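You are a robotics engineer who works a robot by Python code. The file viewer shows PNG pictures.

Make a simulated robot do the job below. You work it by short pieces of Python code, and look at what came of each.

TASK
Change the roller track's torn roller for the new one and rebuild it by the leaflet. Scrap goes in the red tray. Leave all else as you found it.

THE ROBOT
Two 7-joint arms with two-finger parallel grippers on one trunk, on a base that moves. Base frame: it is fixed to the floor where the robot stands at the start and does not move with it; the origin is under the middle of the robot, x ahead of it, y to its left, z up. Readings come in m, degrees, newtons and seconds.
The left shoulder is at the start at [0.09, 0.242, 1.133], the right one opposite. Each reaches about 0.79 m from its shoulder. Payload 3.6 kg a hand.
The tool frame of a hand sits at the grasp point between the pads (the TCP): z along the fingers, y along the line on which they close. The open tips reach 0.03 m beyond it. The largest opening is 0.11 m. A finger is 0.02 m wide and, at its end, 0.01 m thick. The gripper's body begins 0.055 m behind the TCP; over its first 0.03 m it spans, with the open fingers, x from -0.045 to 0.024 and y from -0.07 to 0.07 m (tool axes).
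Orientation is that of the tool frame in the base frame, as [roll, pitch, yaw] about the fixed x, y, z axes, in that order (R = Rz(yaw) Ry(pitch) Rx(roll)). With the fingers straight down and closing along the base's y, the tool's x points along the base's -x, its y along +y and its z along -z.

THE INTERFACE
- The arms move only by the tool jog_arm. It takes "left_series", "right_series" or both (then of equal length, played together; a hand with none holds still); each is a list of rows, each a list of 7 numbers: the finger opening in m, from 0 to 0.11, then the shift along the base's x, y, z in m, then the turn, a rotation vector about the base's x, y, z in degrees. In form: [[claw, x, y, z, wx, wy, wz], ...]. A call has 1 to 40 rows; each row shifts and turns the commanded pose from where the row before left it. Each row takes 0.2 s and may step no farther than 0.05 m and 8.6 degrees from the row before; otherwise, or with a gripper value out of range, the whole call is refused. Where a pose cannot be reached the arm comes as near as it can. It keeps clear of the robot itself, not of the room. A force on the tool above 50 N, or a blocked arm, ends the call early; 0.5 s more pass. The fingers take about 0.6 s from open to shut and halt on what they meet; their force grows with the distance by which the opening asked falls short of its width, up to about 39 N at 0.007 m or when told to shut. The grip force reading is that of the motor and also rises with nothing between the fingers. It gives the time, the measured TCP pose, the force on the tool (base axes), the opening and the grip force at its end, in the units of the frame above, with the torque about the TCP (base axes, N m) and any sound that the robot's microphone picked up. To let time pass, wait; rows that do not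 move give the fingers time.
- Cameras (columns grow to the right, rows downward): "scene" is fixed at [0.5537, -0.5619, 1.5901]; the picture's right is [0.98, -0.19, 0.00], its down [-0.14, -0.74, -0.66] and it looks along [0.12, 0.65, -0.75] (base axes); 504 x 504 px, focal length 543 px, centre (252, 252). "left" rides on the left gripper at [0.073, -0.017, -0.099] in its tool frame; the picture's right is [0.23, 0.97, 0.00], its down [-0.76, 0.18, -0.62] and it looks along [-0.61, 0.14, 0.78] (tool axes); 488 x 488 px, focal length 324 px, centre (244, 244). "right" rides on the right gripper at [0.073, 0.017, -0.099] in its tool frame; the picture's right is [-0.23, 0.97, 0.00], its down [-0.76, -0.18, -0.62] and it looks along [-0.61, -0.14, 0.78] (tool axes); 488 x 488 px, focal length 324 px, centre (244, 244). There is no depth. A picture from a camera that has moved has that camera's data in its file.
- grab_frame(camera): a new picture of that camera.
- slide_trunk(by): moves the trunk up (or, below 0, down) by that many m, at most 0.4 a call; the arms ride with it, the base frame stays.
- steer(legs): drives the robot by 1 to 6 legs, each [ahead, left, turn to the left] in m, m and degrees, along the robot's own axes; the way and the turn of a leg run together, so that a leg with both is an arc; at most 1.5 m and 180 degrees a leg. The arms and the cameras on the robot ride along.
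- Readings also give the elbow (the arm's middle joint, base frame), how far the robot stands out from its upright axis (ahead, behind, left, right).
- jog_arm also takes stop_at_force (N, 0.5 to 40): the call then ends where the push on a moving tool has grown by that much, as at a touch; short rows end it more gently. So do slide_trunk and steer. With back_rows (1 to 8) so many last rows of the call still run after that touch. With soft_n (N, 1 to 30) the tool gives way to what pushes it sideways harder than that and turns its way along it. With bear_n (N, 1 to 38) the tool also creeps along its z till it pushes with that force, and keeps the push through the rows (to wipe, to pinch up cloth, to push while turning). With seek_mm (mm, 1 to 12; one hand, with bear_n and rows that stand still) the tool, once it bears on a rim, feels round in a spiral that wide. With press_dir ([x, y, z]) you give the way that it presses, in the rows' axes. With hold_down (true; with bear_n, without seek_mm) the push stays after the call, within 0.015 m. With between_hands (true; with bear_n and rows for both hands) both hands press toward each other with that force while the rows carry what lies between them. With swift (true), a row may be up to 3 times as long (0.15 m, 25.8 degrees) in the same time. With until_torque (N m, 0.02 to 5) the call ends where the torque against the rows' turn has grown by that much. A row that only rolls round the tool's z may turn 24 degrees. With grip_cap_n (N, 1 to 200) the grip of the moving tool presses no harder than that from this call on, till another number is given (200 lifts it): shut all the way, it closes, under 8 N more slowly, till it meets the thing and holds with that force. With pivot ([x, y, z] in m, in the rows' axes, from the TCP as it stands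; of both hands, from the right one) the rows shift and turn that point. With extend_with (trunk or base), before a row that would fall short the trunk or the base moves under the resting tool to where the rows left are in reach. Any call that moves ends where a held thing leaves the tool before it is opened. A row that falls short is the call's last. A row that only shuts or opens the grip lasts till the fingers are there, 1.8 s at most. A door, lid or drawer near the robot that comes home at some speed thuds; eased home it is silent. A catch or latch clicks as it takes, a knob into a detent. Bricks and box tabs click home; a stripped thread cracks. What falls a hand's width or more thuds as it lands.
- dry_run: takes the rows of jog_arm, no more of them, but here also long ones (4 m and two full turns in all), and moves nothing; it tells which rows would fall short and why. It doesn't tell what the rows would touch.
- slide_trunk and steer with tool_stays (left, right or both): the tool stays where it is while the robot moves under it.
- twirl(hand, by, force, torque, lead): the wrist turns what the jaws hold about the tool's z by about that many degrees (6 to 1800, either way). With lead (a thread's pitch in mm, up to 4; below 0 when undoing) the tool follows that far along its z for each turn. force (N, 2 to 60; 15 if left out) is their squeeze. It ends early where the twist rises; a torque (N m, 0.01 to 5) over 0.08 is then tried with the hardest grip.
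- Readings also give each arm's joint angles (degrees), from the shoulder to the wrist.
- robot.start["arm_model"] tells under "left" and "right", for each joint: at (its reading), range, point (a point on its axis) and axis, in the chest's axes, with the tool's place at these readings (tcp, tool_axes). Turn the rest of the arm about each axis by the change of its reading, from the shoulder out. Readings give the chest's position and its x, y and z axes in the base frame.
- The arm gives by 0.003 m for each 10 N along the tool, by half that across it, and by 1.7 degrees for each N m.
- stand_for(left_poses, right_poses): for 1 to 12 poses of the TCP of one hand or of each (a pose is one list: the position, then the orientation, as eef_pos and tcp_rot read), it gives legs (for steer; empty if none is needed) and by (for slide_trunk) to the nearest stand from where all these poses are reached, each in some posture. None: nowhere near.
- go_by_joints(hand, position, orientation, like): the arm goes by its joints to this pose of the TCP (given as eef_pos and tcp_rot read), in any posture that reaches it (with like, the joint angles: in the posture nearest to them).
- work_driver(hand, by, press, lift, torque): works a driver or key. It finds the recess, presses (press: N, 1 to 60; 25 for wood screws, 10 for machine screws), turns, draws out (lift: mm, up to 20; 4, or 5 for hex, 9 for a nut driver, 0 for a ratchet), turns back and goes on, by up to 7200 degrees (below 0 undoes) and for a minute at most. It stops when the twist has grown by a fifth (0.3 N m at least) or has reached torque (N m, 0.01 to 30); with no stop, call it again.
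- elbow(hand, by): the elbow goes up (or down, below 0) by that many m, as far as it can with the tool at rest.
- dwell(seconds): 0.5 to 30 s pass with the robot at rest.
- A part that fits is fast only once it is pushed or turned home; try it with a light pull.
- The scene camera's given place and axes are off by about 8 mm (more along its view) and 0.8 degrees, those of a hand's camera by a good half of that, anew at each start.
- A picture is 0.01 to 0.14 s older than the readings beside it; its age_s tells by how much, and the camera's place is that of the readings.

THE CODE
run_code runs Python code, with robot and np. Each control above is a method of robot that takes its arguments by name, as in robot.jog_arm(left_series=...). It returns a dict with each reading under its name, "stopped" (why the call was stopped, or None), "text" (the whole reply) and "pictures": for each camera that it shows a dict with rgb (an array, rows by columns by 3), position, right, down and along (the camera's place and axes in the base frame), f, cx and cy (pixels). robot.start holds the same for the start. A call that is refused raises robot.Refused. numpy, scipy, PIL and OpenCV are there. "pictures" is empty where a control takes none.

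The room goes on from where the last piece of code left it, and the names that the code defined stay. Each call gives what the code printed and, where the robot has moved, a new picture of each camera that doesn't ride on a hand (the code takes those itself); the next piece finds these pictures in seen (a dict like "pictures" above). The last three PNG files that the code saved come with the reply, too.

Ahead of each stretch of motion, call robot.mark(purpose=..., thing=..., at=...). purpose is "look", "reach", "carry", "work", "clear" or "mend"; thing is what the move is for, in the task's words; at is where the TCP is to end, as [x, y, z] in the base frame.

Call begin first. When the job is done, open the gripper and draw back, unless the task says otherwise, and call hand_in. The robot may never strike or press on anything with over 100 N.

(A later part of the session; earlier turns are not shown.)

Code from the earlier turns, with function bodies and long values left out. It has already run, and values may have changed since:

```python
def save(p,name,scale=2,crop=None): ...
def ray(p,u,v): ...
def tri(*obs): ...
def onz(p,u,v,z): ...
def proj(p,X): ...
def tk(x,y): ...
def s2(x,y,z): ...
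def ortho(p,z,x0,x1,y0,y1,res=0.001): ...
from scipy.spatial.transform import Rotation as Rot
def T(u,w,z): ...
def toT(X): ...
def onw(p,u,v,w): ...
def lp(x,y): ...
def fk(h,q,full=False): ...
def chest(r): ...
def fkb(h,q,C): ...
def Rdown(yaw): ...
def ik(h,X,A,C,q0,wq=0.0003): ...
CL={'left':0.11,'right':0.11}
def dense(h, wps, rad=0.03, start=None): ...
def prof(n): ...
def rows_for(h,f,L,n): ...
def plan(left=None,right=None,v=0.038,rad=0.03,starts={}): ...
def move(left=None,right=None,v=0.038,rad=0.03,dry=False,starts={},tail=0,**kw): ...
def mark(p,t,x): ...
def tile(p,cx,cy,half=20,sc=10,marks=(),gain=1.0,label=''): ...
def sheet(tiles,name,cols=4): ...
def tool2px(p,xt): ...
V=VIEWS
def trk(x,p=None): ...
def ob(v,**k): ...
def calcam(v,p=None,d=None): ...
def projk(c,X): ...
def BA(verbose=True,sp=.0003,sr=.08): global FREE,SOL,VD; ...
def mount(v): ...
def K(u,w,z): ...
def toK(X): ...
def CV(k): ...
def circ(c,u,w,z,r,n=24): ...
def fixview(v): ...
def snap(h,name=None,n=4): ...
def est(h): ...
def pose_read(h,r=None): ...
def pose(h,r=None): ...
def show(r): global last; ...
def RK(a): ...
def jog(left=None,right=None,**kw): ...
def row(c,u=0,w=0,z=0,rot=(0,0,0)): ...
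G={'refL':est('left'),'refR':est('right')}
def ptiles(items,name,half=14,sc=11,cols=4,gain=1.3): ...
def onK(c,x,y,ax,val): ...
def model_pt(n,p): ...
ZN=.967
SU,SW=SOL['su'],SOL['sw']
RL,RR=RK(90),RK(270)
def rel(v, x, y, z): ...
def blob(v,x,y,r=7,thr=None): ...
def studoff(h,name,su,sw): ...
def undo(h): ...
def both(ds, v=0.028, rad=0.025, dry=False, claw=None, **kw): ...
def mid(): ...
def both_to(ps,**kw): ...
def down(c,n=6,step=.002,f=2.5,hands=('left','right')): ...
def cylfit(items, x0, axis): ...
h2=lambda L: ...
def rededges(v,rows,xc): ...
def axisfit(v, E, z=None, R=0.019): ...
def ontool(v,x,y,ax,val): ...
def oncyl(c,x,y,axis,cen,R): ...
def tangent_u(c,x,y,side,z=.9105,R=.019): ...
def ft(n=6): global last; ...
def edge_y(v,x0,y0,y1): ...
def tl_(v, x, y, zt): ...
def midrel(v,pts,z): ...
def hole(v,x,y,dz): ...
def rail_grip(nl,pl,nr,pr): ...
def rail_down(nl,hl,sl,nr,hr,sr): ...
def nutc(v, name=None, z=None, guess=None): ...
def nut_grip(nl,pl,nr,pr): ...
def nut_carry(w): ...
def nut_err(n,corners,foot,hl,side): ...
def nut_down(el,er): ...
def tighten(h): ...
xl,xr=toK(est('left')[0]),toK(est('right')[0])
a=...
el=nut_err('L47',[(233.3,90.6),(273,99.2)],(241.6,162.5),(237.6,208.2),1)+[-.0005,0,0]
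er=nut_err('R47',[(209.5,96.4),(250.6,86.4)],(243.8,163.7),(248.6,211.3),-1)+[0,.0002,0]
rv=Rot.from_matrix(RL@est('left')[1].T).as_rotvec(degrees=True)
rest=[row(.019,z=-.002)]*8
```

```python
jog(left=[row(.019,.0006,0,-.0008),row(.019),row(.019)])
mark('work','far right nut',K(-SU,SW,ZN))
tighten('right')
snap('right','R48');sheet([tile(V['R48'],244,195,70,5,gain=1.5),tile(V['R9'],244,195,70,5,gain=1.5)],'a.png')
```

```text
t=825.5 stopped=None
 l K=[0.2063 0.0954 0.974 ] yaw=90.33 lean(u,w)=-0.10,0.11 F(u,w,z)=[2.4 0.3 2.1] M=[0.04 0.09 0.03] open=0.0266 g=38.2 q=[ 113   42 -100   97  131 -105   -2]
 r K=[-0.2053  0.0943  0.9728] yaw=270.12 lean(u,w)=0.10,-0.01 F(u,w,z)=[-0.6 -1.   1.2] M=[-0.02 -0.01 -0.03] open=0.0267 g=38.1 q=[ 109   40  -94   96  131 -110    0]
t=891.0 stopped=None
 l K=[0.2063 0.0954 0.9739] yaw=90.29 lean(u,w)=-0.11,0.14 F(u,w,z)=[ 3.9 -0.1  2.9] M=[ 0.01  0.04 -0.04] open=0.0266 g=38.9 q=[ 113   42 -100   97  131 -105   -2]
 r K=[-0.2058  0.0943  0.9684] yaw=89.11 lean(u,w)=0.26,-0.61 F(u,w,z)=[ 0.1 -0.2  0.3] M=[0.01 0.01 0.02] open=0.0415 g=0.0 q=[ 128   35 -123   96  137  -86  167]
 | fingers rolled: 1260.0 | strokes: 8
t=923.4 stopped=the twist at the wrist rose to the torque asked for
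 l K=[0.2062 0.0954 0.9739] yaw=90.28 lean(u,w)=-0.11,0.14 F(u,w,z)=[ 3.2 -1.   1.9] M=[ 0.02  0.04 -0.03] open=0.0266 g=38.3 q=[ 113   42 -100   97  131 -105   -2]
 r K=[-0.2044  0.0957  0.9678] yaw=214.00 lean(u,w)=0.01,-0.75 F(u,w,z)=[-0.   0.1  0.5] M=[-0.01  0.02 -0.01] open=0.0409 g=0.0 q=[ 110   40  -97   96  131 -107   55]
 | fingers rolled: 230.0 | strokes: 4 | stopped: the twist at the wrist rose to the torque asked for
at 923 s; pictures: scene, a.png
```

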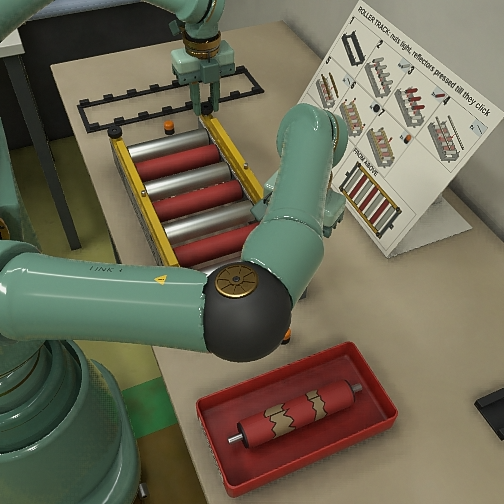

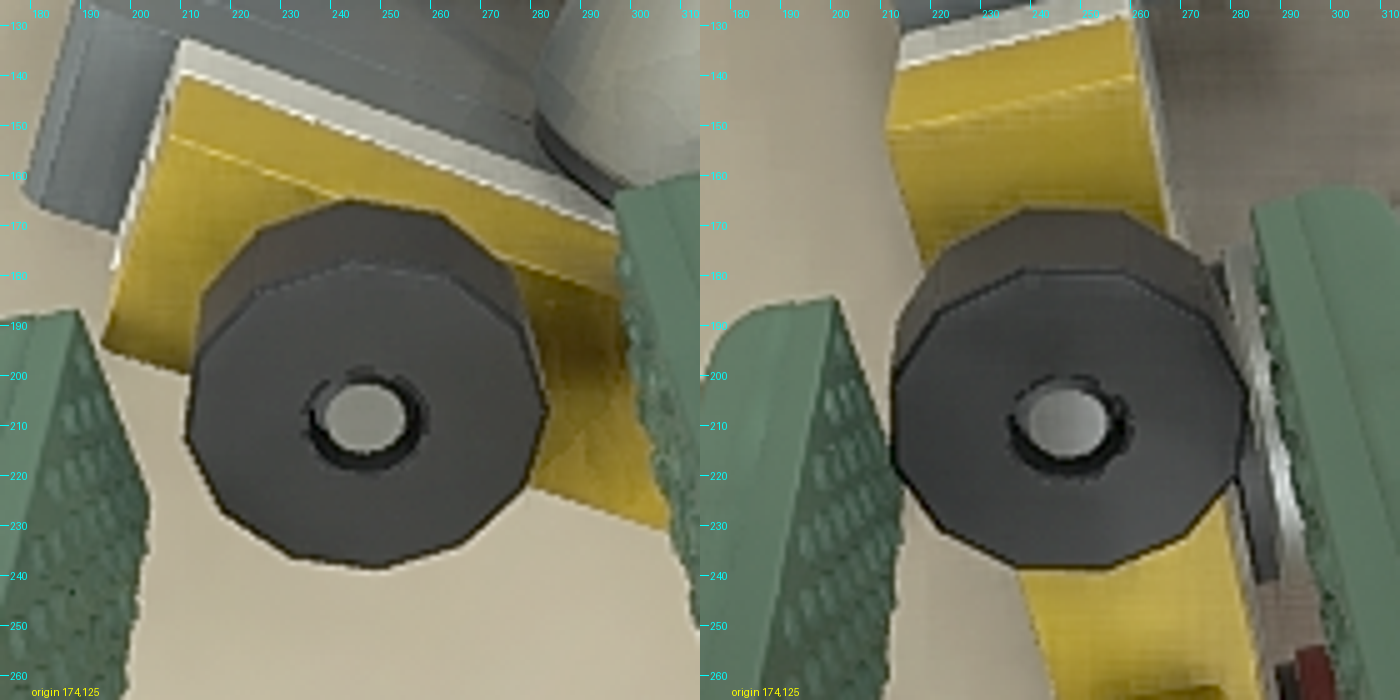

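```python
mark('work','far left nut',K(SU,SW,ZN))
tighten('left')
snap('left','L48');sheet([tile(V['L48'],242,195,70,5,gain=1.5),tile(V['L8'],242,195,70,5,gain=1.5)],'a.png')
```

```text
t=988.7 stopped=None
 l K=[0.2047 0.0944 0.9704] yaw=269.95 lean(u,w)=0.58,0.12 F(u,w,z)=[ 0.5 -0.5 -0.2] M=[ 0.02 -0.02  0.  ] open=0.0425 g=0.0 q=[  87   39  -63   98  133 -139 -162]
 r K=[-0.2047  0.0959  0.9675] yaw=214.01 lean(u,w)=0.02,-0.77 F(u,w,z)=[ 0.1 -0.4 -0.2] M=[ 0.   -0.01  0.  ] open=0.0409 g=0.1 q=[ 110   40  -97   96  131 -107   55]
 | fingers rolled: 1260.0 | strokes: 8
t=1038.2 stopped=None
 l K=[0.2078 0.0936 0.9714] yaw=269.17 lean(u,w)=0.25,-0.06 F(u,w,z)=[0.6 0.5 0. ] M=[ 0.01 -0.02 -0.03] open=0.0413 g=0.1 q=[  87   39  -64   98  133 -139 -163]
 r K=[-0.2047  0.0958  0.9676] yaw=214.00 lean(u,w)=0.02,-0.77 F(u,w,z)=[ 0.5  0.  -0.1] M=[0.02 0.06 0.02] open=0.0409 g=0.0 q=[ 110   40  -97   96  131 -107   55]
 | fingers rolled: 720.0 | strokes: 5
at 1038 s; pictures: scene, a.png
```

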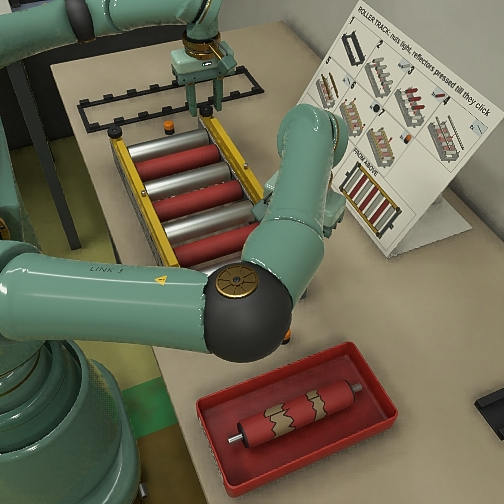

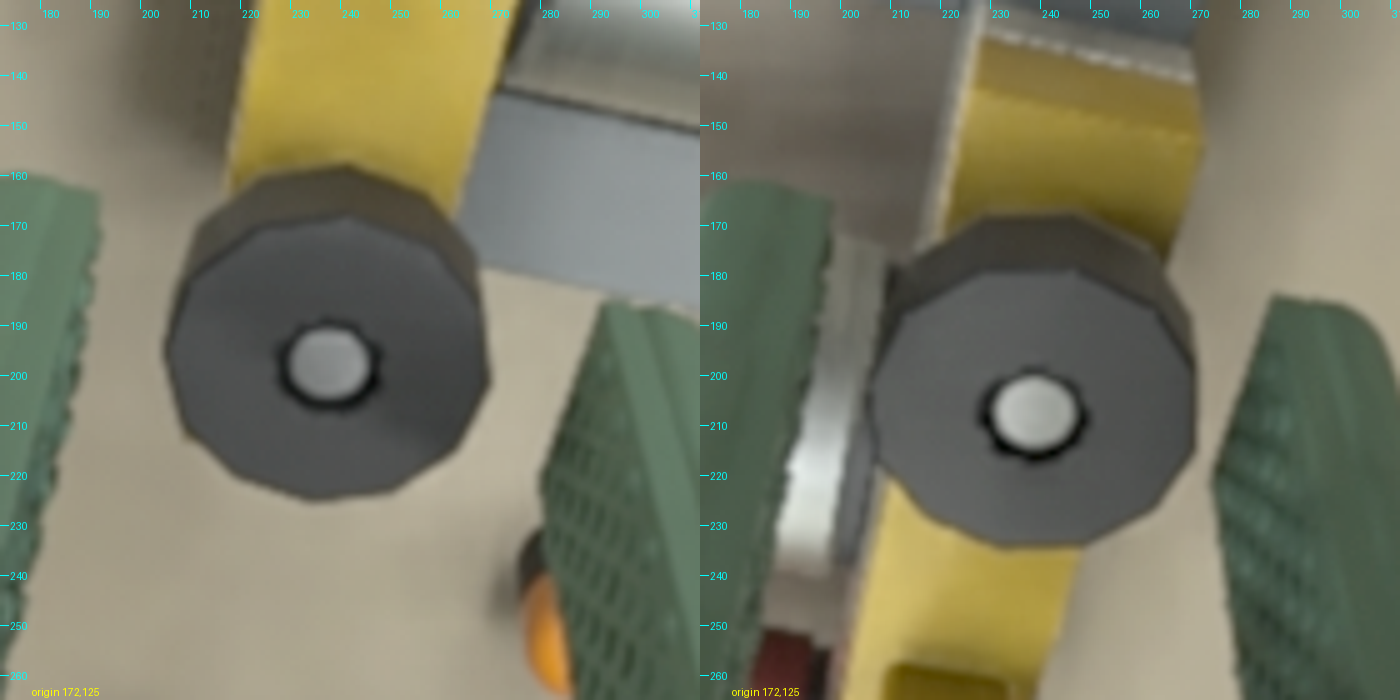

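```python
print(last['text'])
def nutmeas(v,x,y):
    b=blob(v,x,y);g=v['rgb'].astype(float).mean(2)
    # outline of the top face: side extremes and far rim
    yy,xx=np.mgrid[:488,:488]+.5
    col=g[int(b[1])+15:int(b[1])+40,int(b[0])-3:int(b[0])+4].mean(1);d=np.diff(col);i=d.argmax();j=np.arange(i-2,i+3)
    far=int(b[1])+16+(d[j]*j).sum()/d[j].sum()
    return np.round(b,2),round(far-b[1],2)
for k,x,y in (('L48',238,198),('L8',239,207.5),('L45',237.4,205.3),('L13',238,209)): print(k,nutmeas(V[k],x,y))
sheet([tile(V[k],x,y,16,14,gain=1.8,label=k) for k,x,y in (('L48',238,198),('L8',239,207.5),('L45',237.4,205.3))],'a.png')
save(V['L48'],'l.png')
```

```text
t: 1038.2
left_eef_pos: [0.6405, 0.3801, 0.9721]
left_tcp_rot: [-179.9, 0.3, -77.6]
left_contact_force: [0.4, 0.7, 0.0]
left_mean force: [0.55, 0.2, 0.29]
left_ft_torque: [-0.02, 0.01, -0.03]
left_width: 0.0413
left_finger_force: 0.1
left_joint angles: [86.9, 39.3, -63.6, 97.6, 133.4, -138.7, -163.3]
left_elbow: [0.4141, 0.5405, 1.0761]
right_eef_pos: [0.7363, -0.0199, 0.9678]
right_tcp_rot: [179.5, -0.6, -132.9]
right_contact_force: [-0.1, 0.5, -0.1]
right_mean force: [0.02, 0.17, -0.25]
right_ft_torque: [0.05, 0.03, 0.02]
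right_width: 0.0409
right_finger_force: 0.0
right_joint angles: [110.5, 39.6, -97.4, 95.5, 131.3, -106.7, 54.7]
right_elbow: [0.6045, -0.2735, 1.1627]
trunk travel left (down, up): [-0.246, 0.517]
robot x, y, heading: [0.1709, 0.0493, 12.7]
stands out: [0.591, 0.312, 0.495, 0.487]
chest position: [0.2429, 0.071, 1.1326]
chest axes: [[0.9554, 0.2169, -0.2004], [-0.2214, 0.9752, 0.0], [0.1954, 0.0444, 0.9797]]
fingers rolled: 720.0
strokes: 5
L48 (array([238.05, 197.51]), np.float64(27.93))
L8 (array([238.76, 207.39]), np.float64(27.75))
L45 (array([237.32, 205.29]), np.float64(27.54))
L13 (array([238.2 , 208.86]), np.float64(27.74))
at 1038 s; pictures: a.png, l.png
```

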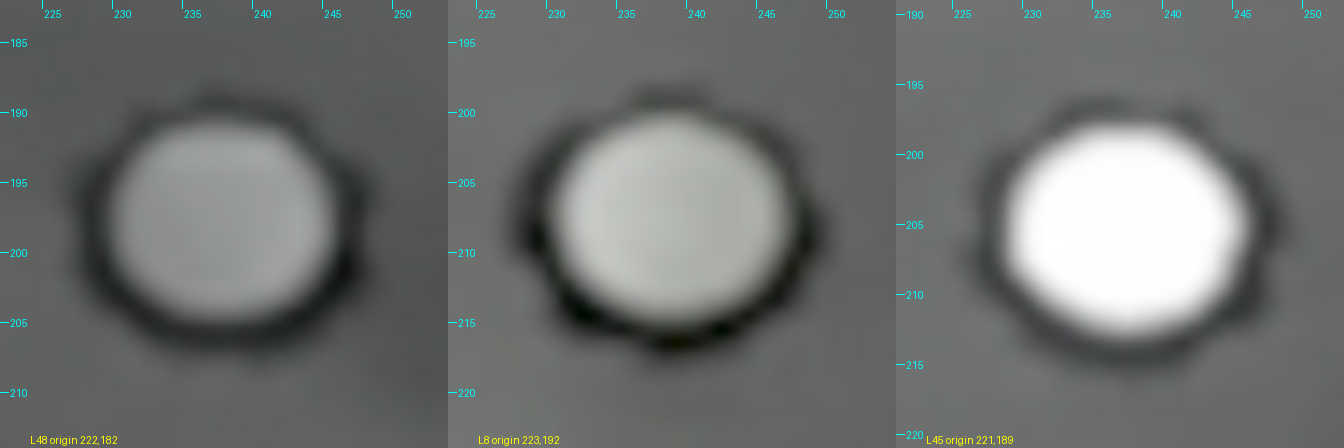

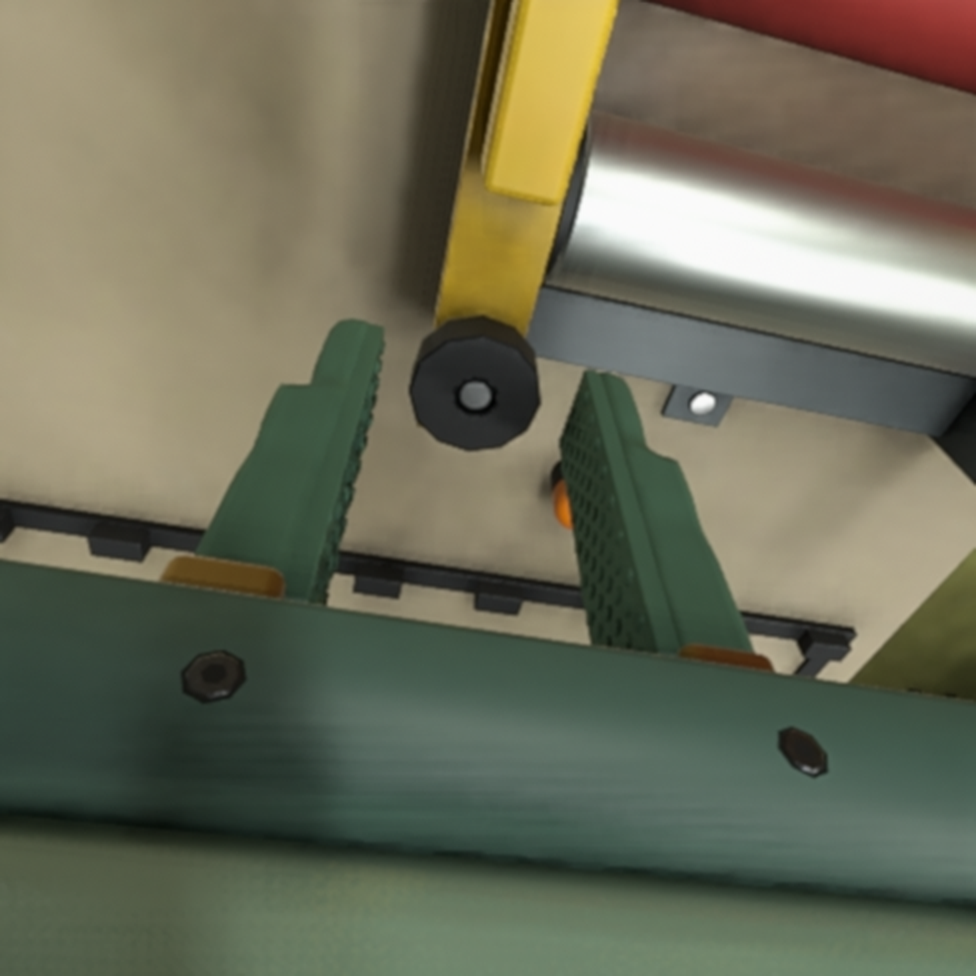

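```python
CL['left']=.0413
d=rel(V['L48'],238.05,197.51,SOL['sz']);print(d)
xl=toK(est('left')[0])
mark('mend','far left nut',K(SU,SW,ZN))
tgt=(xl[0]+d[0],xl[1]+d[1])
move(left=[(K(tgt[0],tgt[1],.969),RK(350),None),(K(tgt[0],tgt[1],ZN),RK(70),.036)],v=.041)
d,t=studoff('left','L49',SU,SW);sheet([t],'a.png')
```

```text
[-0.0024  0.0007 -0.0182]
t=1043.0 stopped=None
 l K=[0.2047 0.0937 0.9683] yaw=70.52 lean(u,w)=-0.16,-0.38 F(u,w,z)=[-0.1 -0.6  0.3] M=[-0.01  0.02  0.  ] open=0.0368 g=0.1 q=[ 109   42  -96   97  131 -108  -20]
 r K=[-0.2047  0.0959  0.9675] yaw=214.00 lean(u,w)=0.02,-0.77 F(u,w,z)=[0.4 0.2 0.2] M=[ 0.03  0.01 -0.02] open=0.0409 g=0.1 q=[ 110   40  -97   96  131 -107   55]
L49 pred [239.7 203.6] seen [238.2 204.9] stud-TCP [ 0.0004 -0.0001 -0.0158]
at 1043 s; pictures: scene, a.png
```

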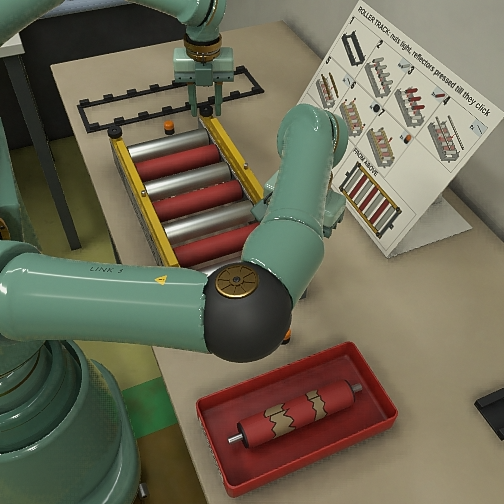

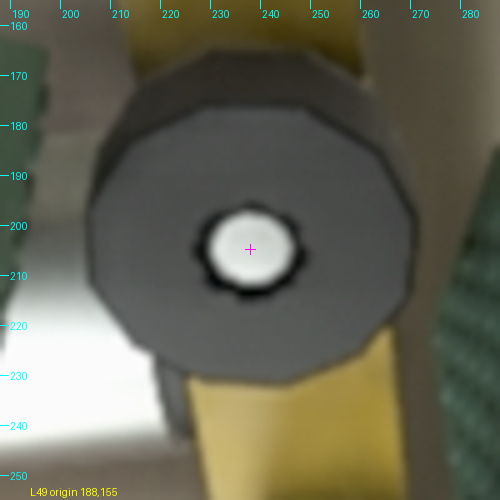

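```python
mark('work','far left nut',K(SU,SW,ZN))
jog(left=[row(.03,.0003,0,-.001),row(.015)])
r=jog(left=[row(.015,rot=(0,0,-3.))]*40,until_torque=.45)
snap('left','L50');print(nutmeas(V['L50'],238,206));sheet([tile(V['L50'],242,195,70,5,gain=1.5)],'a.png')
```

```text
t=1043.4 stopped=None
 l K=[0.2051 0.0946 0.9668] yaw=70.24 lean(u,w)=-0.33,-0.43 F(u,w,z)=[-1.3  0.2 -0.2] M=[-0.19 -0.01  0.06] open=0.0265 g=39.5 q=[ 109   42  -96   97  131 -108  -20]
 r K=[-0.2048  0.0959  0.9675] yaw=214.00 lean(u,w)=0.02,-0.77 F(u,w,z)=[ 0.4 -0.   0.3] M=[-0.02 -0.06  0.  ] open=0.0409 g=0.0 q=[ 110   40  -97   96  131 -107   55]
t=1046.5 stopped=stopped in row 11 (left hand): the torque grew by the amount asked; the commanded pose is now the measured one
 l K=[0.206  0.0936 0.9675] yaw=41.38 lean(u,w)=-0.14,-0.40 F(u,w,z)=[-0.1 -1.   1.8] M=[-0.15 -0.05 -0.27] open=0.0249 g=38.7 q=[ 105   42  -90   97  130 -113  -46]
 r K=[-0.2046  0.0955  0.9677] yaw=214.00 lean(u,w)=0.01,-0.75 F(u,w,z)=[ 0.5 -1.   0. ] M=[-0.02  0.03  0.02] open=0.0409 g=0.0 q=[ 110   40  -97   96  131 -107   55]
 | stopped in row 11 (left hand): the torque grew by the amount asked; the commanded pose is now the measured one
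(array([238.79, 206.1 ]), np.float64(27.44))
at 1046 s; pictures: scene, a.png
```

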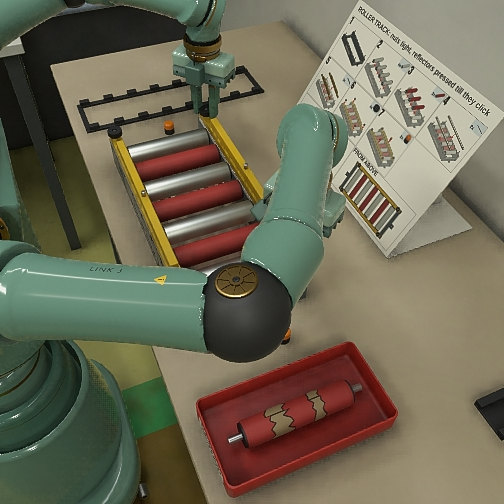

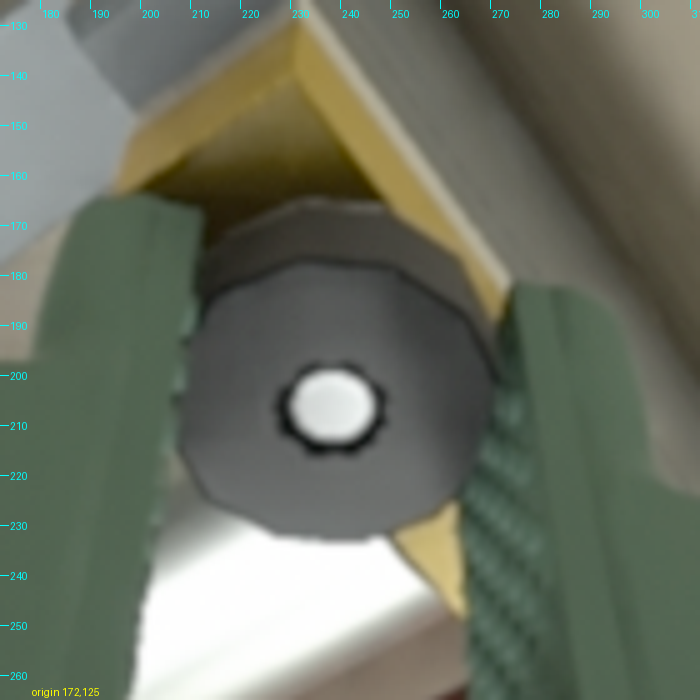

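```python
for i in range(8):
    r=robot.jog_arm(left_series=[[.015,0,0,0,0,0,-1.5],[.015,0,0,0,0,0,0]]);last=r
    print(r['left_tcp_rot'],r['left_ft_torque'],r['left_contact_force'],r['left_width'],[l for l in r['text'].split('\n') if 'heard' in l])
    if abs(r['left_ft_torque'][2])>=.42: break
snap('left','L51');sheet([tile(V[k],240,200,45,7,gain=1.8) for k in ('L49','L50','L51')],'a.png')
```

```text
[-179.8, 0.4, 54.4] [-0.04, -0.23, 0.35] [-2.8, -0.1, 0.5] 0.0249 []
[-179.9, 0.4, 53.4] [0.05, 0.01, 0.54] [-1.6, 1.5, 2.0] 0.0248 []
at 1047 s; pictures: scene, a.png
```

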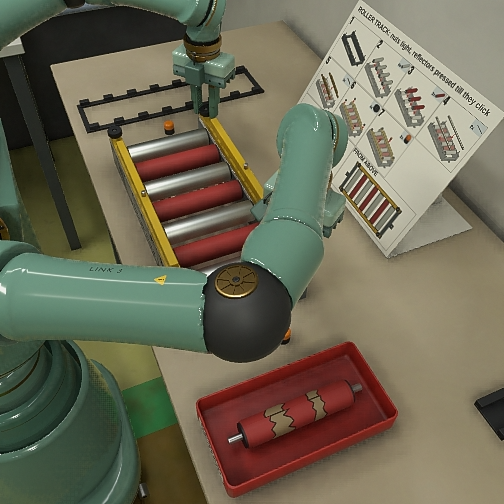

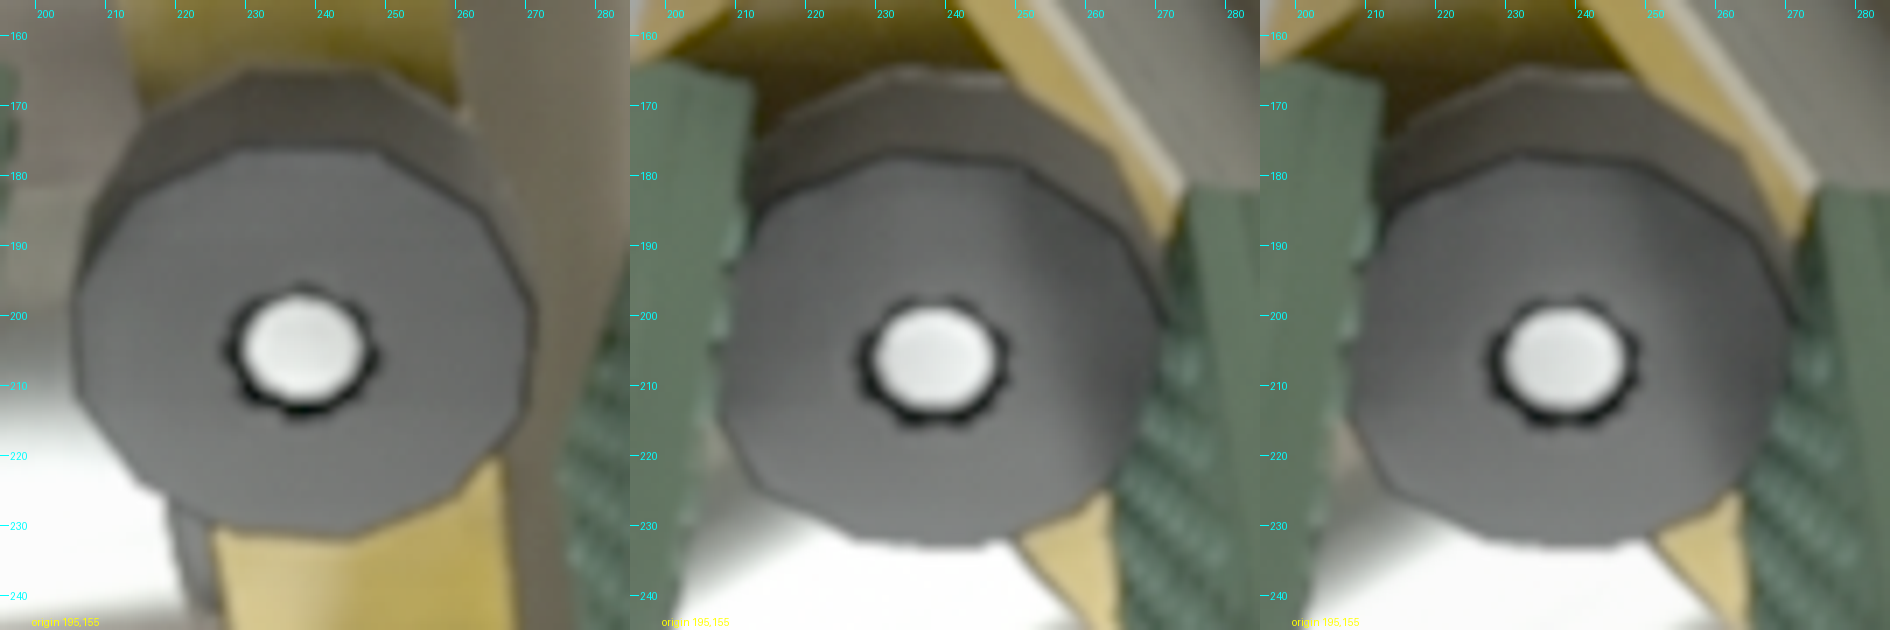

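```python
mark('clear','far left nut',K(SU,SW,1.0))
jog(left=[row(.04)]);CL['right']=.0409
xl,xr=toK(est('left')[0]),toK(est('right')[0])
mark('reach','reflectors',K(.2905,.0357,.8845))
a=dict(left=[(K(xl[0],xl[1],1.003),None,None),(K(.2905,.0357,1.0),RL,.04),(K(.2905,.0357,.90),None,None)],
       right=[(K(xr[0],xr[1],1.003),None,None),(K(-.2914,.035,1.0),RR,.04),(K(-.2914,.035,.90),None,None)])
move(**a,v=.036,rad=.02)
snap('left','L52');snap('right','R52')
sheet([tile(V[k],243,190,55,6,gain=1.4,label=k) for k in ('L52','R52','L6','R6')],'a.png',2)
```

```text
t=1048.1 stopped=None
 l K=[0.2038 0.095  0.9674] yaw=39.16 lean(u,w)=-0.14,-0.41 F(u,w,z)=[ 0.3 -1.   0.7] M=[-0.01 -0.    0.01] open=0.0401 g=0.1 q=[ 105   42  -90   97  130 -113  -48]
 r K=[-0.2048  0.0957  0.9677] yaw=214.00 lean(u,w)=0.02,-0.77 F(u,w,z)=[-0.7  0.   0.2] M=[0.01 0.02 0.  ] open=0.0409 g=0.0 q=[ 110   40  -97   96  131 -107   55]
t=1051.3 stopped=None
 l K=[0.2913 0.0362 0.9002] yaw=89.70 lean(u,w)=-0.03,0.10 F(u,w,z)=[0.4 1.2 0.4] M=[-0.01 -0.01  0.01] open=0.0401 g=0.1 q=[ 103   61 -100  112  118  -99   -9]
 r K=[-0.292   0.0358  0.9006] yaw=270.12 lean(u,w)=0.26,-0.17 F(u,w,z)=[-0.5 -0.1 -0.1] M=[-0.01  0.01 -0.01] open=0.0409 g=0.0 q=[  92   59  -85  111  119 -107   -4]
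at 1051 s; pictures: scene, a.png
```

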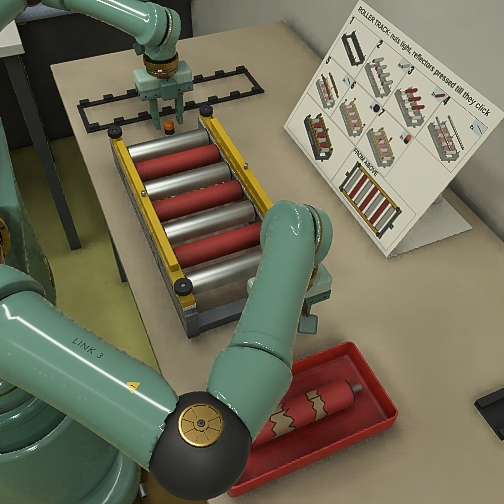

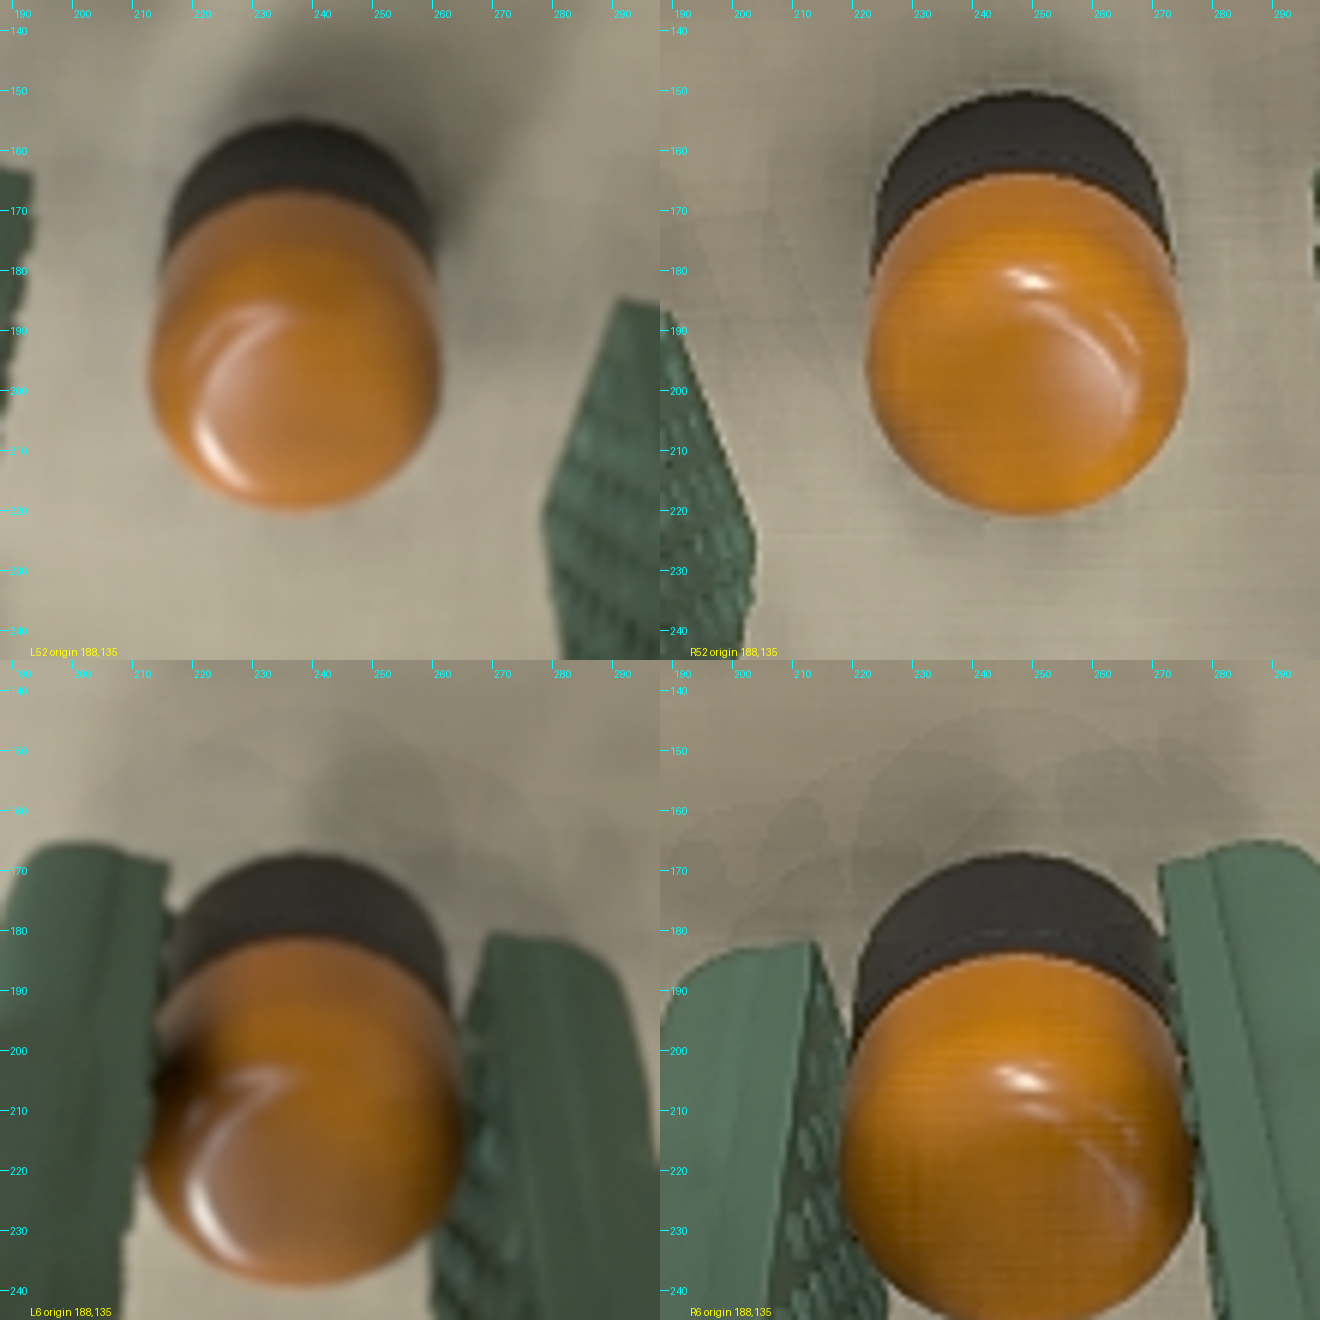

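```python
dl=rel(V['L52'],237.2,197,.880);dr=rel(V['R52'],249,195.5,.880)
hl=hole(V['L6'],238.6,214.5,.0033);hr=hole(V['R6'],247.7,219,.0024);print(dl,dr,hl,hr)
xl,xr=toK(est('left')[0]),toK(est('right')[0])
cl=np.array([dl[0]-hl[0],dl[1]-hl[1],.8845-xl[2]]);cr=np.array([dr[0]-hr[0],dr[1]-hr[1],.8845-xr[2]])
jog(left=[row(.036,*cl/2)]*2+[row(.036),row(.012)],right=[row(.036,*cr/2)]*2+[row(.036),row(.012)])
G['rL2']=est('left');G['rR2']=est('right')
mark('carry','reflectors',K(0,-SW,.987))
xl,xr=toK(est('left')[0]),toK(est('right')[0])
a=dict(left=[(K(xl[0],xl[1],1.03),None,None),(K(.03,SW,1.03),RL,None),(K(.016,SW,1.012),None,None)],
       right=[(K(xr[0],xr[1],1.03),None,None),(K(-.03,-SW,1.03),RR,None),(K(-.016,-SW,1.012),None,None)])
move(**a,v=.036,rad=.04,dry=True);move(**a,v=.036,rad=.04)
snap('left','L53');snap('right','R53')
sheet([tile(V[k],243,200,60,6,gain=1.4,label=k) for k in ('L53','R53')],'a.png',2)
```

```text
[ 0.0014 -0.0007 -0.0204] [-0.003  -0.0013 -0.0208] [ 0.004  -0.0006 -0.0033] [-0.0048 -0.0008 -0.0024]
t=1052.7 stopped=None
 l K=[0.2895 0.0354 0.8836] yaw=89.64 lean(u,w)=0.01,-0.01 F(u,w,z)=[ 0.1 -0.1  0.8] M=[ 0.   -0.01 -0.01] open=0.0210 g=35.7 q=[ 101   60 -100  111  115  -97   -9]
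 r K=[-0.2903  0.0335  0.8834] yaw=270.17 lean(u,w)=0.18,0.02 F(u,w,z)=[-0.3 -0.3  1.8] M=[ 0.01 -0.04  0.  ] open=0.0210 g=35.2 q=[  90   59  -85  111  115 -105   -5]
15 every row is in reach
t=1056.1 stopped=None
 l K=[0.0154 0.0937 1.0126] yaw=90.10 lean(u,w)=0.20,0.18 F(u,w,z)=[-0.6  0.1  0.2] M=[ 0.01 -0.02  0.04] open=0.0210 g=35.4 q=[ 117   12  -98   81  139 -106   12]
 r K=[-0.0147 -0.0931  1.0133] yaw=270.08 lean(u,w)=0.15,-0.05 F(u,w,z)=[-0.2  0.5 -0.2] M=[-0.01 -0.01  0.  ] open=0.0210 g=35.4 q=[ 118   15  -90  120  138 -104   47]
at 1056 s; pictures: scene, a.png
```

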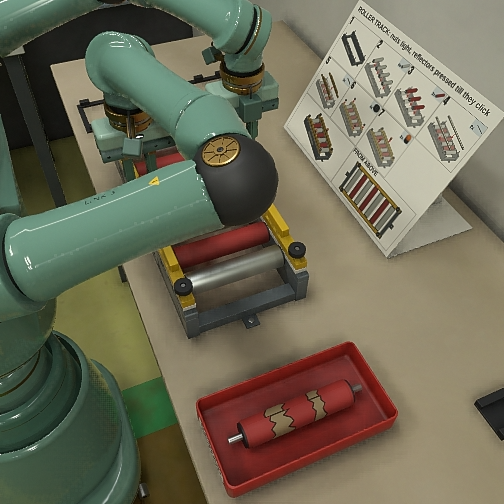

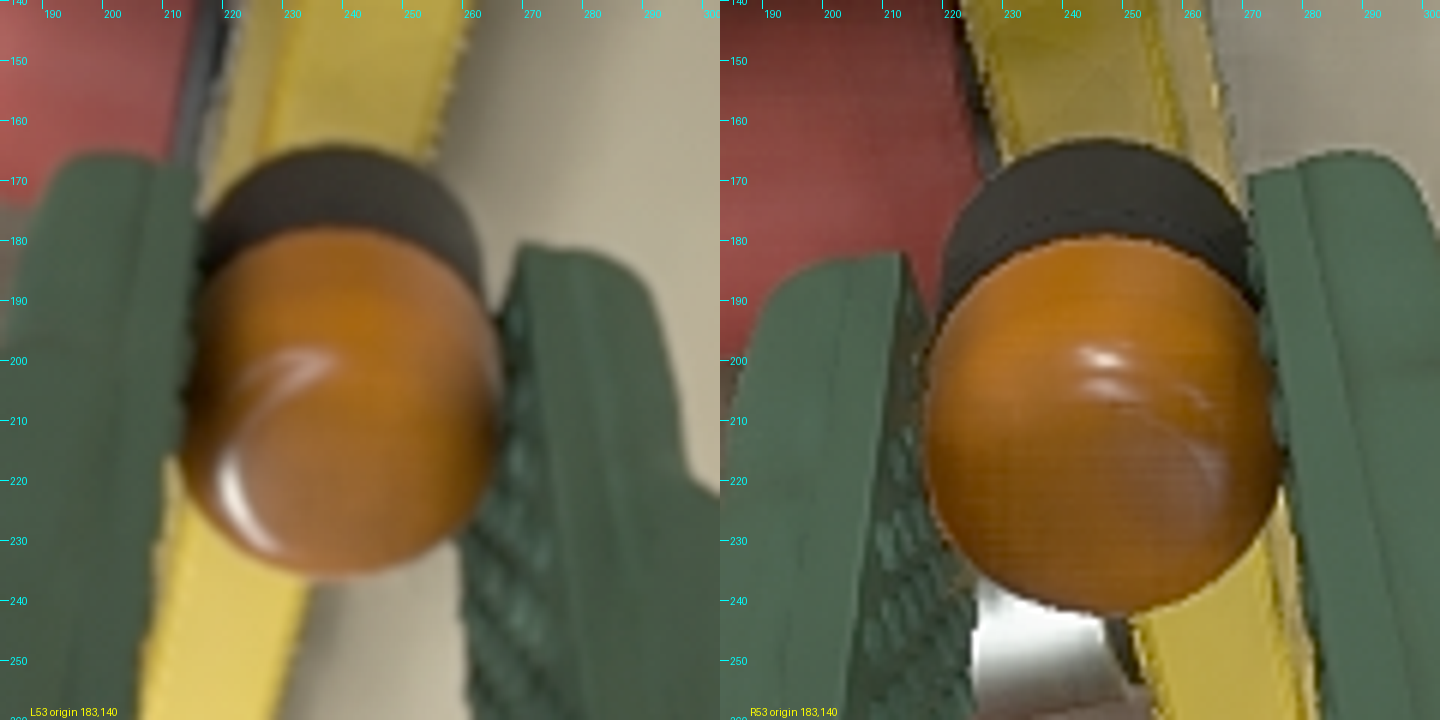

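```python
move(left=[(K(-.0015,SW,1.017),RL,None)],right=[(K(.0015,-SW,1.017),RR,None)],v=.012)
snap('left','L54');snap('right','R54')
sheet([tile(V[k],x,170,30,10,gain=1.5,label=k) for k,x in (('L54',240),('R54',247),('L5',240),('R5',247))],'a.png',2)
```

```text
t=1057.1 stopped=None
 l K=[-0.0002  0.0949  1.0167] yaw=90.23 lean(u,w)=-0.36,-0.06 F(u,w,z)=[-0.3  0.2 -0.3] M=[0.02 0.01 0.03] open=0.0210 g=35.2 q=[ 117    9  -98   77  140 -107   12]
 r K=[ 0.0009 -0.0946  1.0157] yaw=269.64 lean(u,w)=-0.05,-0.10 F(u,w,z)=[ 1.4 -0.5 -0.8] M=[-0.    0.02 -0.01] open=0.0210 g=35.4 q=[ 119   12  -90  118  139 -104   47]
at 1057 s; pictures: scene, a.png
```

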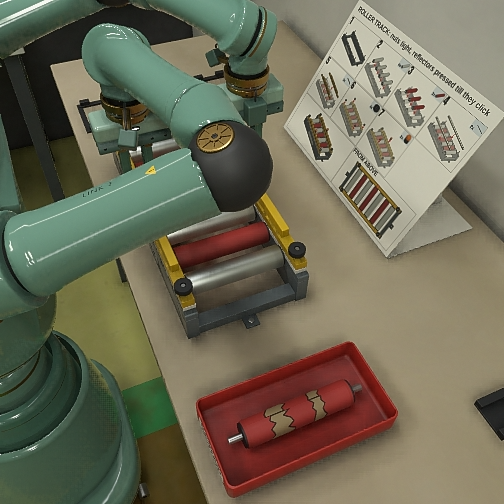

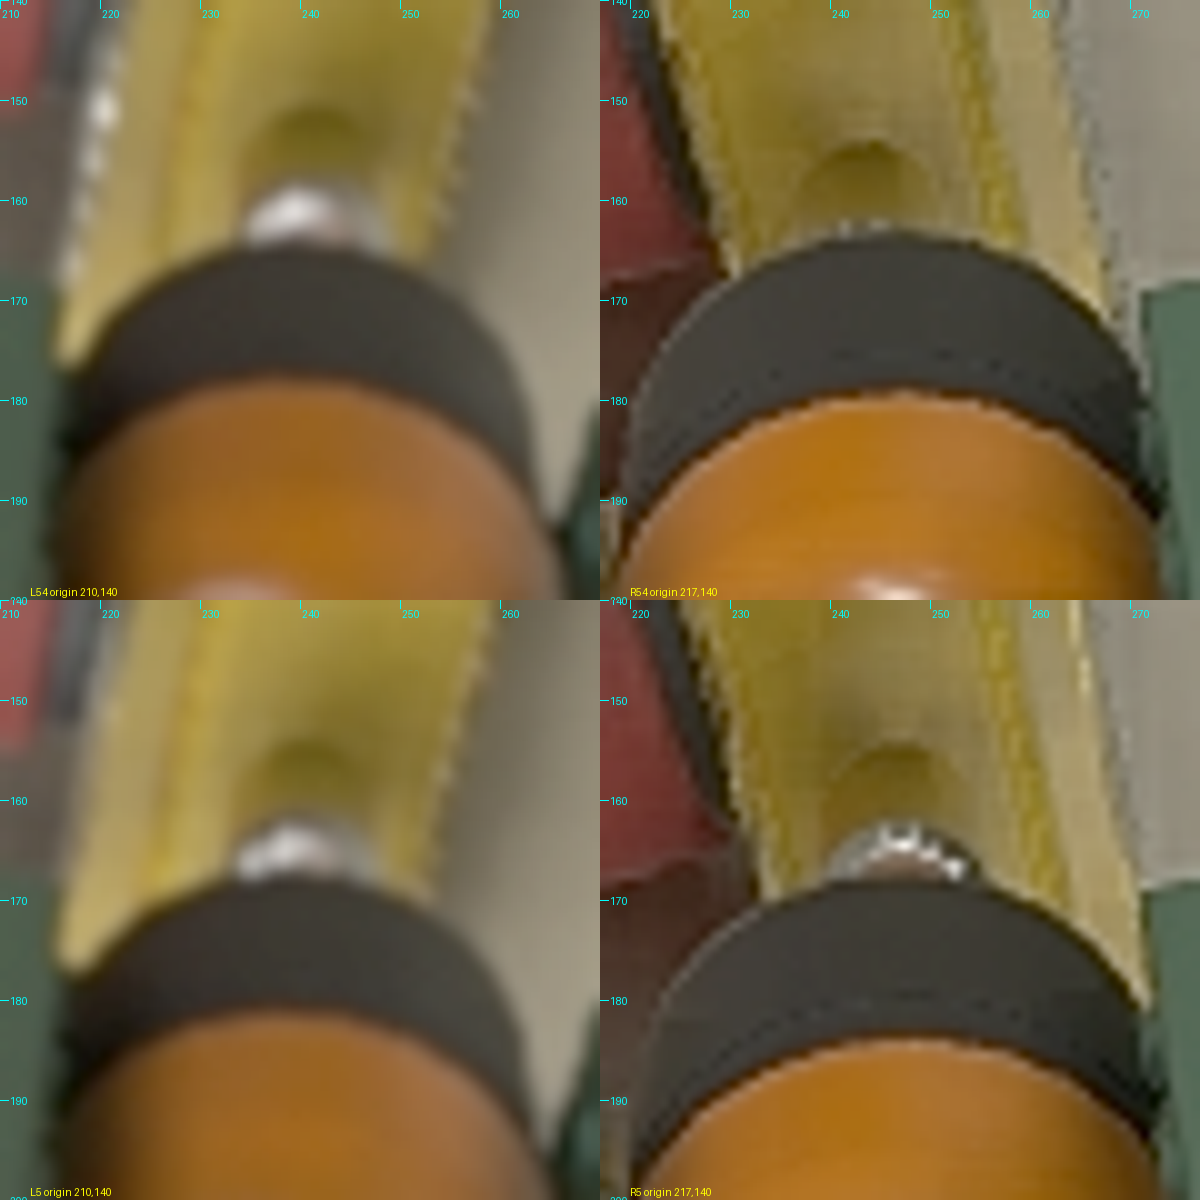

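```python
def referr(k,pin,base,side):
    v=V[k];d=np.array([side*.974,-.227*1 if side>0 else -.227,0])
    p=rel(v,*pin,SOL['rz'])-.0042*d;b=hole(v,*base,.0283)-.011*d
    print(k,'pin',p.round(4),'refl',b.round(4),'err',(p-b).round(4)[:2]);return p-b
e5l=referr('L5',(240.3,154),(238.9,166.8),1);el=referr('L54',(241.2,150.8),(239.3,163.8),1)
e5r=referr('R5',(246.4,154.2),(247.2,166.9),-1);er=referr('R54',(243.3,154),(246,162.8),-1)
```

```text
L5 pin [-0.0006  0.001  -0.0606] refl [ 0.0005  0.0002 -0.0283] err [-0.0011  0.0008]
L54 pin [ 0.0008  0.0009 -0.0608] refl [ 0.0018 -0.0001 -0.0283] err [-0.001  0.001]
R5 pin [ 0.0008  0.0001 -0.0593] refl [-0.0006 -0.0001 -0.0283] err [0.0014 0.0002]
R54 pin [ 0.0006  0.0015 -0.0606] refl [-0.0025 -0.0001 -0.0283] err [0.0031 0.0016]
at 1057 s; pictures: none, as the robot has not moved
```

```python
rest=[row(.012,z=-.005)]*2+[row(.012,z=-.002)]*9
jog(left=[row(.012,.0002,.0008,-.004)]+rest,right=[row(.012,.0019,.0014,-.0035)]+rest,stop_at_force=6)
```

```text
t=1060.3 stopped=stopped in row 12 (left hand): the force on the tool changed by as much as was asked; the commanded pose now lies on the row's line, as far along as the tool got
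 l K=[-0.0011  0.0948  0.9857] yaw=90.21 lean(u,w)=-0.23,0.05 F(u,w,z)=[-1.3 -2.1  1.3] M=[-0.    0.01  0.02] open=0.0210 g=35.1 q=[ 114    9  -98   79  136 -104   11]
 r K=[ 0.0026 -0.0938  0.9848] yaw=269.59 lean(u,w)=0.04,0.02 F(u,w,z)=[ 0.4 -2.2 -1.6] M=[-0.02  0.04  0.01] open=0.0210 g=35.0 q=[ 115   12  -92  118  133 -102   48]
 | heard: snap, snap | stopped in row 12 (left hand): the force on the tool changed by as much as was asked; the commanded pose now lies on the row's line, as far along as the tool got
at 1060 s; pictures: scene
```

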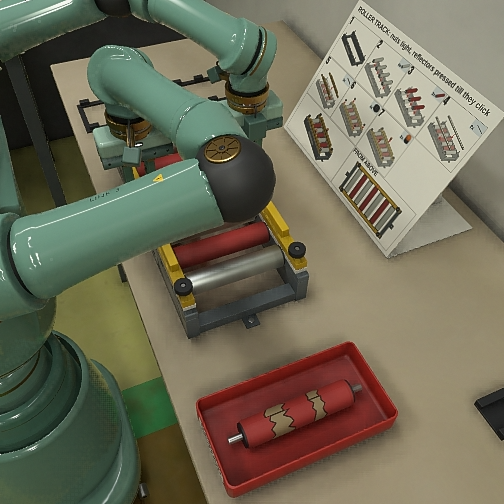

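```python
mark('work','reflectors',K(0,-SW,.985))
r=jog(left=[row(.012,-.0002,-.0003,-.0015),row(.012,z=-.001),row(.012),row(.012)],right=[row(.012,0,-.0003,-.0015),row(.012,z=-.0015),row(.012),row(.012)])
fl,fr=r['left_contact_force'][2],r['right_contact_force'][2]
ul,ur=(max(fl,0)+3)*.0003,(max(fr,0)+3)*.0003;print(ul,ur)
r=jog(left=[row(.012,z=ul/2)]*2+[row(.012)]*3,right=[row(.012,z=ur/2)]*2+[row(.012)]*3)
print([l for l in r['text'].split('\n') if 'mean' in l])
```

```text
t=1061.2 stopped=None
 l K=[-0.001   0.0961  0.986 ] yaw=90.15 lean(u,w)=-0.29,0.13 F(u,w,z)=[-0.4  1.   6.3] M=[ 0.01  0.02 -0.01] open=0.0210 g=35.4 q=[ 113    9  -98   79  135 -104   11]
 r K=[ 0.0026 -0.0937  0.9848] yaw=269.59 lean(u,w)=0.04,0.02 F(u,w,z)=[-0.  -1.2  6.7] M=[ 0.06 -0.03 -0.02] open=0.0210 g=35.5 q=[ 115   12  -92  118  133 -102   48]
0.00279 0.0029099999999999994
t=1062.3 stopped=None
 l K=[-0.001   0.0961  0.986 ] yaw=90.14 lean(u,w)=-0.30,0.06 F(u,w,z)=[-2.1  2.2 -1.7] M=[0.   0.   0.01] open=0.0210 g=35.6 q=[ 114    9  -98   79  136 -104   12]
 r K=[ 0.0026 -0.0937  0.9848] yaw=269.60 lean(u,w)=0.04,0.00 F(u,w,z)=[ 1.3 -3.5 -2.7] M=[-0.03  0.04 -0.03] open=0.0210 g=35.9 q=[ 115   12  -92  118  133 -102   48]
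['left_mean force: [2.02, -1.11, -1.32]', 'right_mean force: [-2.98, -0.6, -2.18]']
at 1062 s; pictures: scene
```

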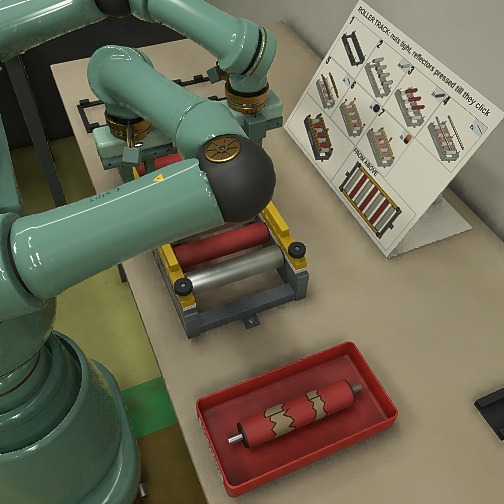

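```python
r=jog(left=[row(.012,0,.0002,.0009)]+[row(.012)]*3,right=[row(.012,0,-.0004,.0007)]+[row(.012)]*3)
print([l for l in r['text'].split('\n') if 'mean' in l])
```

```text
t=1063.2 stopped=None
 l K=[-0.0009  0.0947  0.9861] yaw=90.15 lean(u,w)=-0.23,-0.13 F(u,w,z)=[-0.1 -1.6 -3.7] M=[-0.05  0.02 -0.02] open=0.0210 g=35.4 q=[ 114    9  -98   79  136 -104   11]
 r K=[ 0.0026 -0.0937  0.9848] yaw=269.60 lean(u,w)=0.03,-0.00 F(u,w,z)=[ 0.1 -3.2 -1.2] M=[-0.02  0.02  0.03] open=0.0210 g=35.5 q=[ 115   12  -92  118  133 -102   48]
['left_mean force: [-1.84, -0.98, -4.33]', 'right_mean force: [-2.53, -0.83, -2.43]']
at 1063 s; pictures: scene
```

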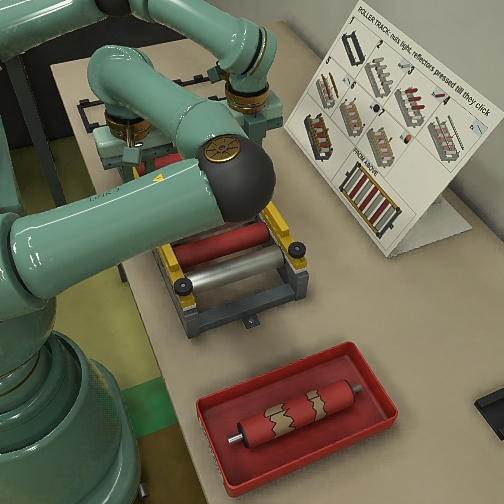

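```python
a0=snap('right','R55')
r=jog(left=[row(.012,0,0,-.0013)]+[row(.012)]*3,right=[row(.012,0,-.0002,.0008)]+[row(.012)]*3)
print([l for l in r['text'].split('\n') if 'mean' in l])
snap('right','R56');snap('left','L56')
sheet([tile(V[k],x,190,55,5,gain=1.5,label=k) for k,x in (('R56',247),('R4',247),('L56',240),('L4',240))],'a.png',2)
```

```text
t=1064.1 stopped=None
 l K=[-0.0009  0.0947  0.9862] yaw=90.15 lean(u,w)=-0.22,-0.14 F(u,w,z)=[ 0.3 -4.3 -2.1] M=[-0.02  0.02  0.01] open=0.0210 g=35.0 q=[ 114    9  -98   79  136 -104   12]
 r K=[ 0.0027 -0.0938  0.9849] yaw=269.60 lean(u,w)=-0.01,0.04 F(u,w,z)=[-1.6  0.7 -5.1] M=[-0.05 -0.02  0.01] open=0.0210 g=35.5 q=[ 115   12  -92  118  133 -102   48]
['left_mean force: [-3.87, 0.04, -2.19]', 'right_mean force: [0.76, -1.59, -5.25]']
at 1064 s; pictures: scene, a.png
```

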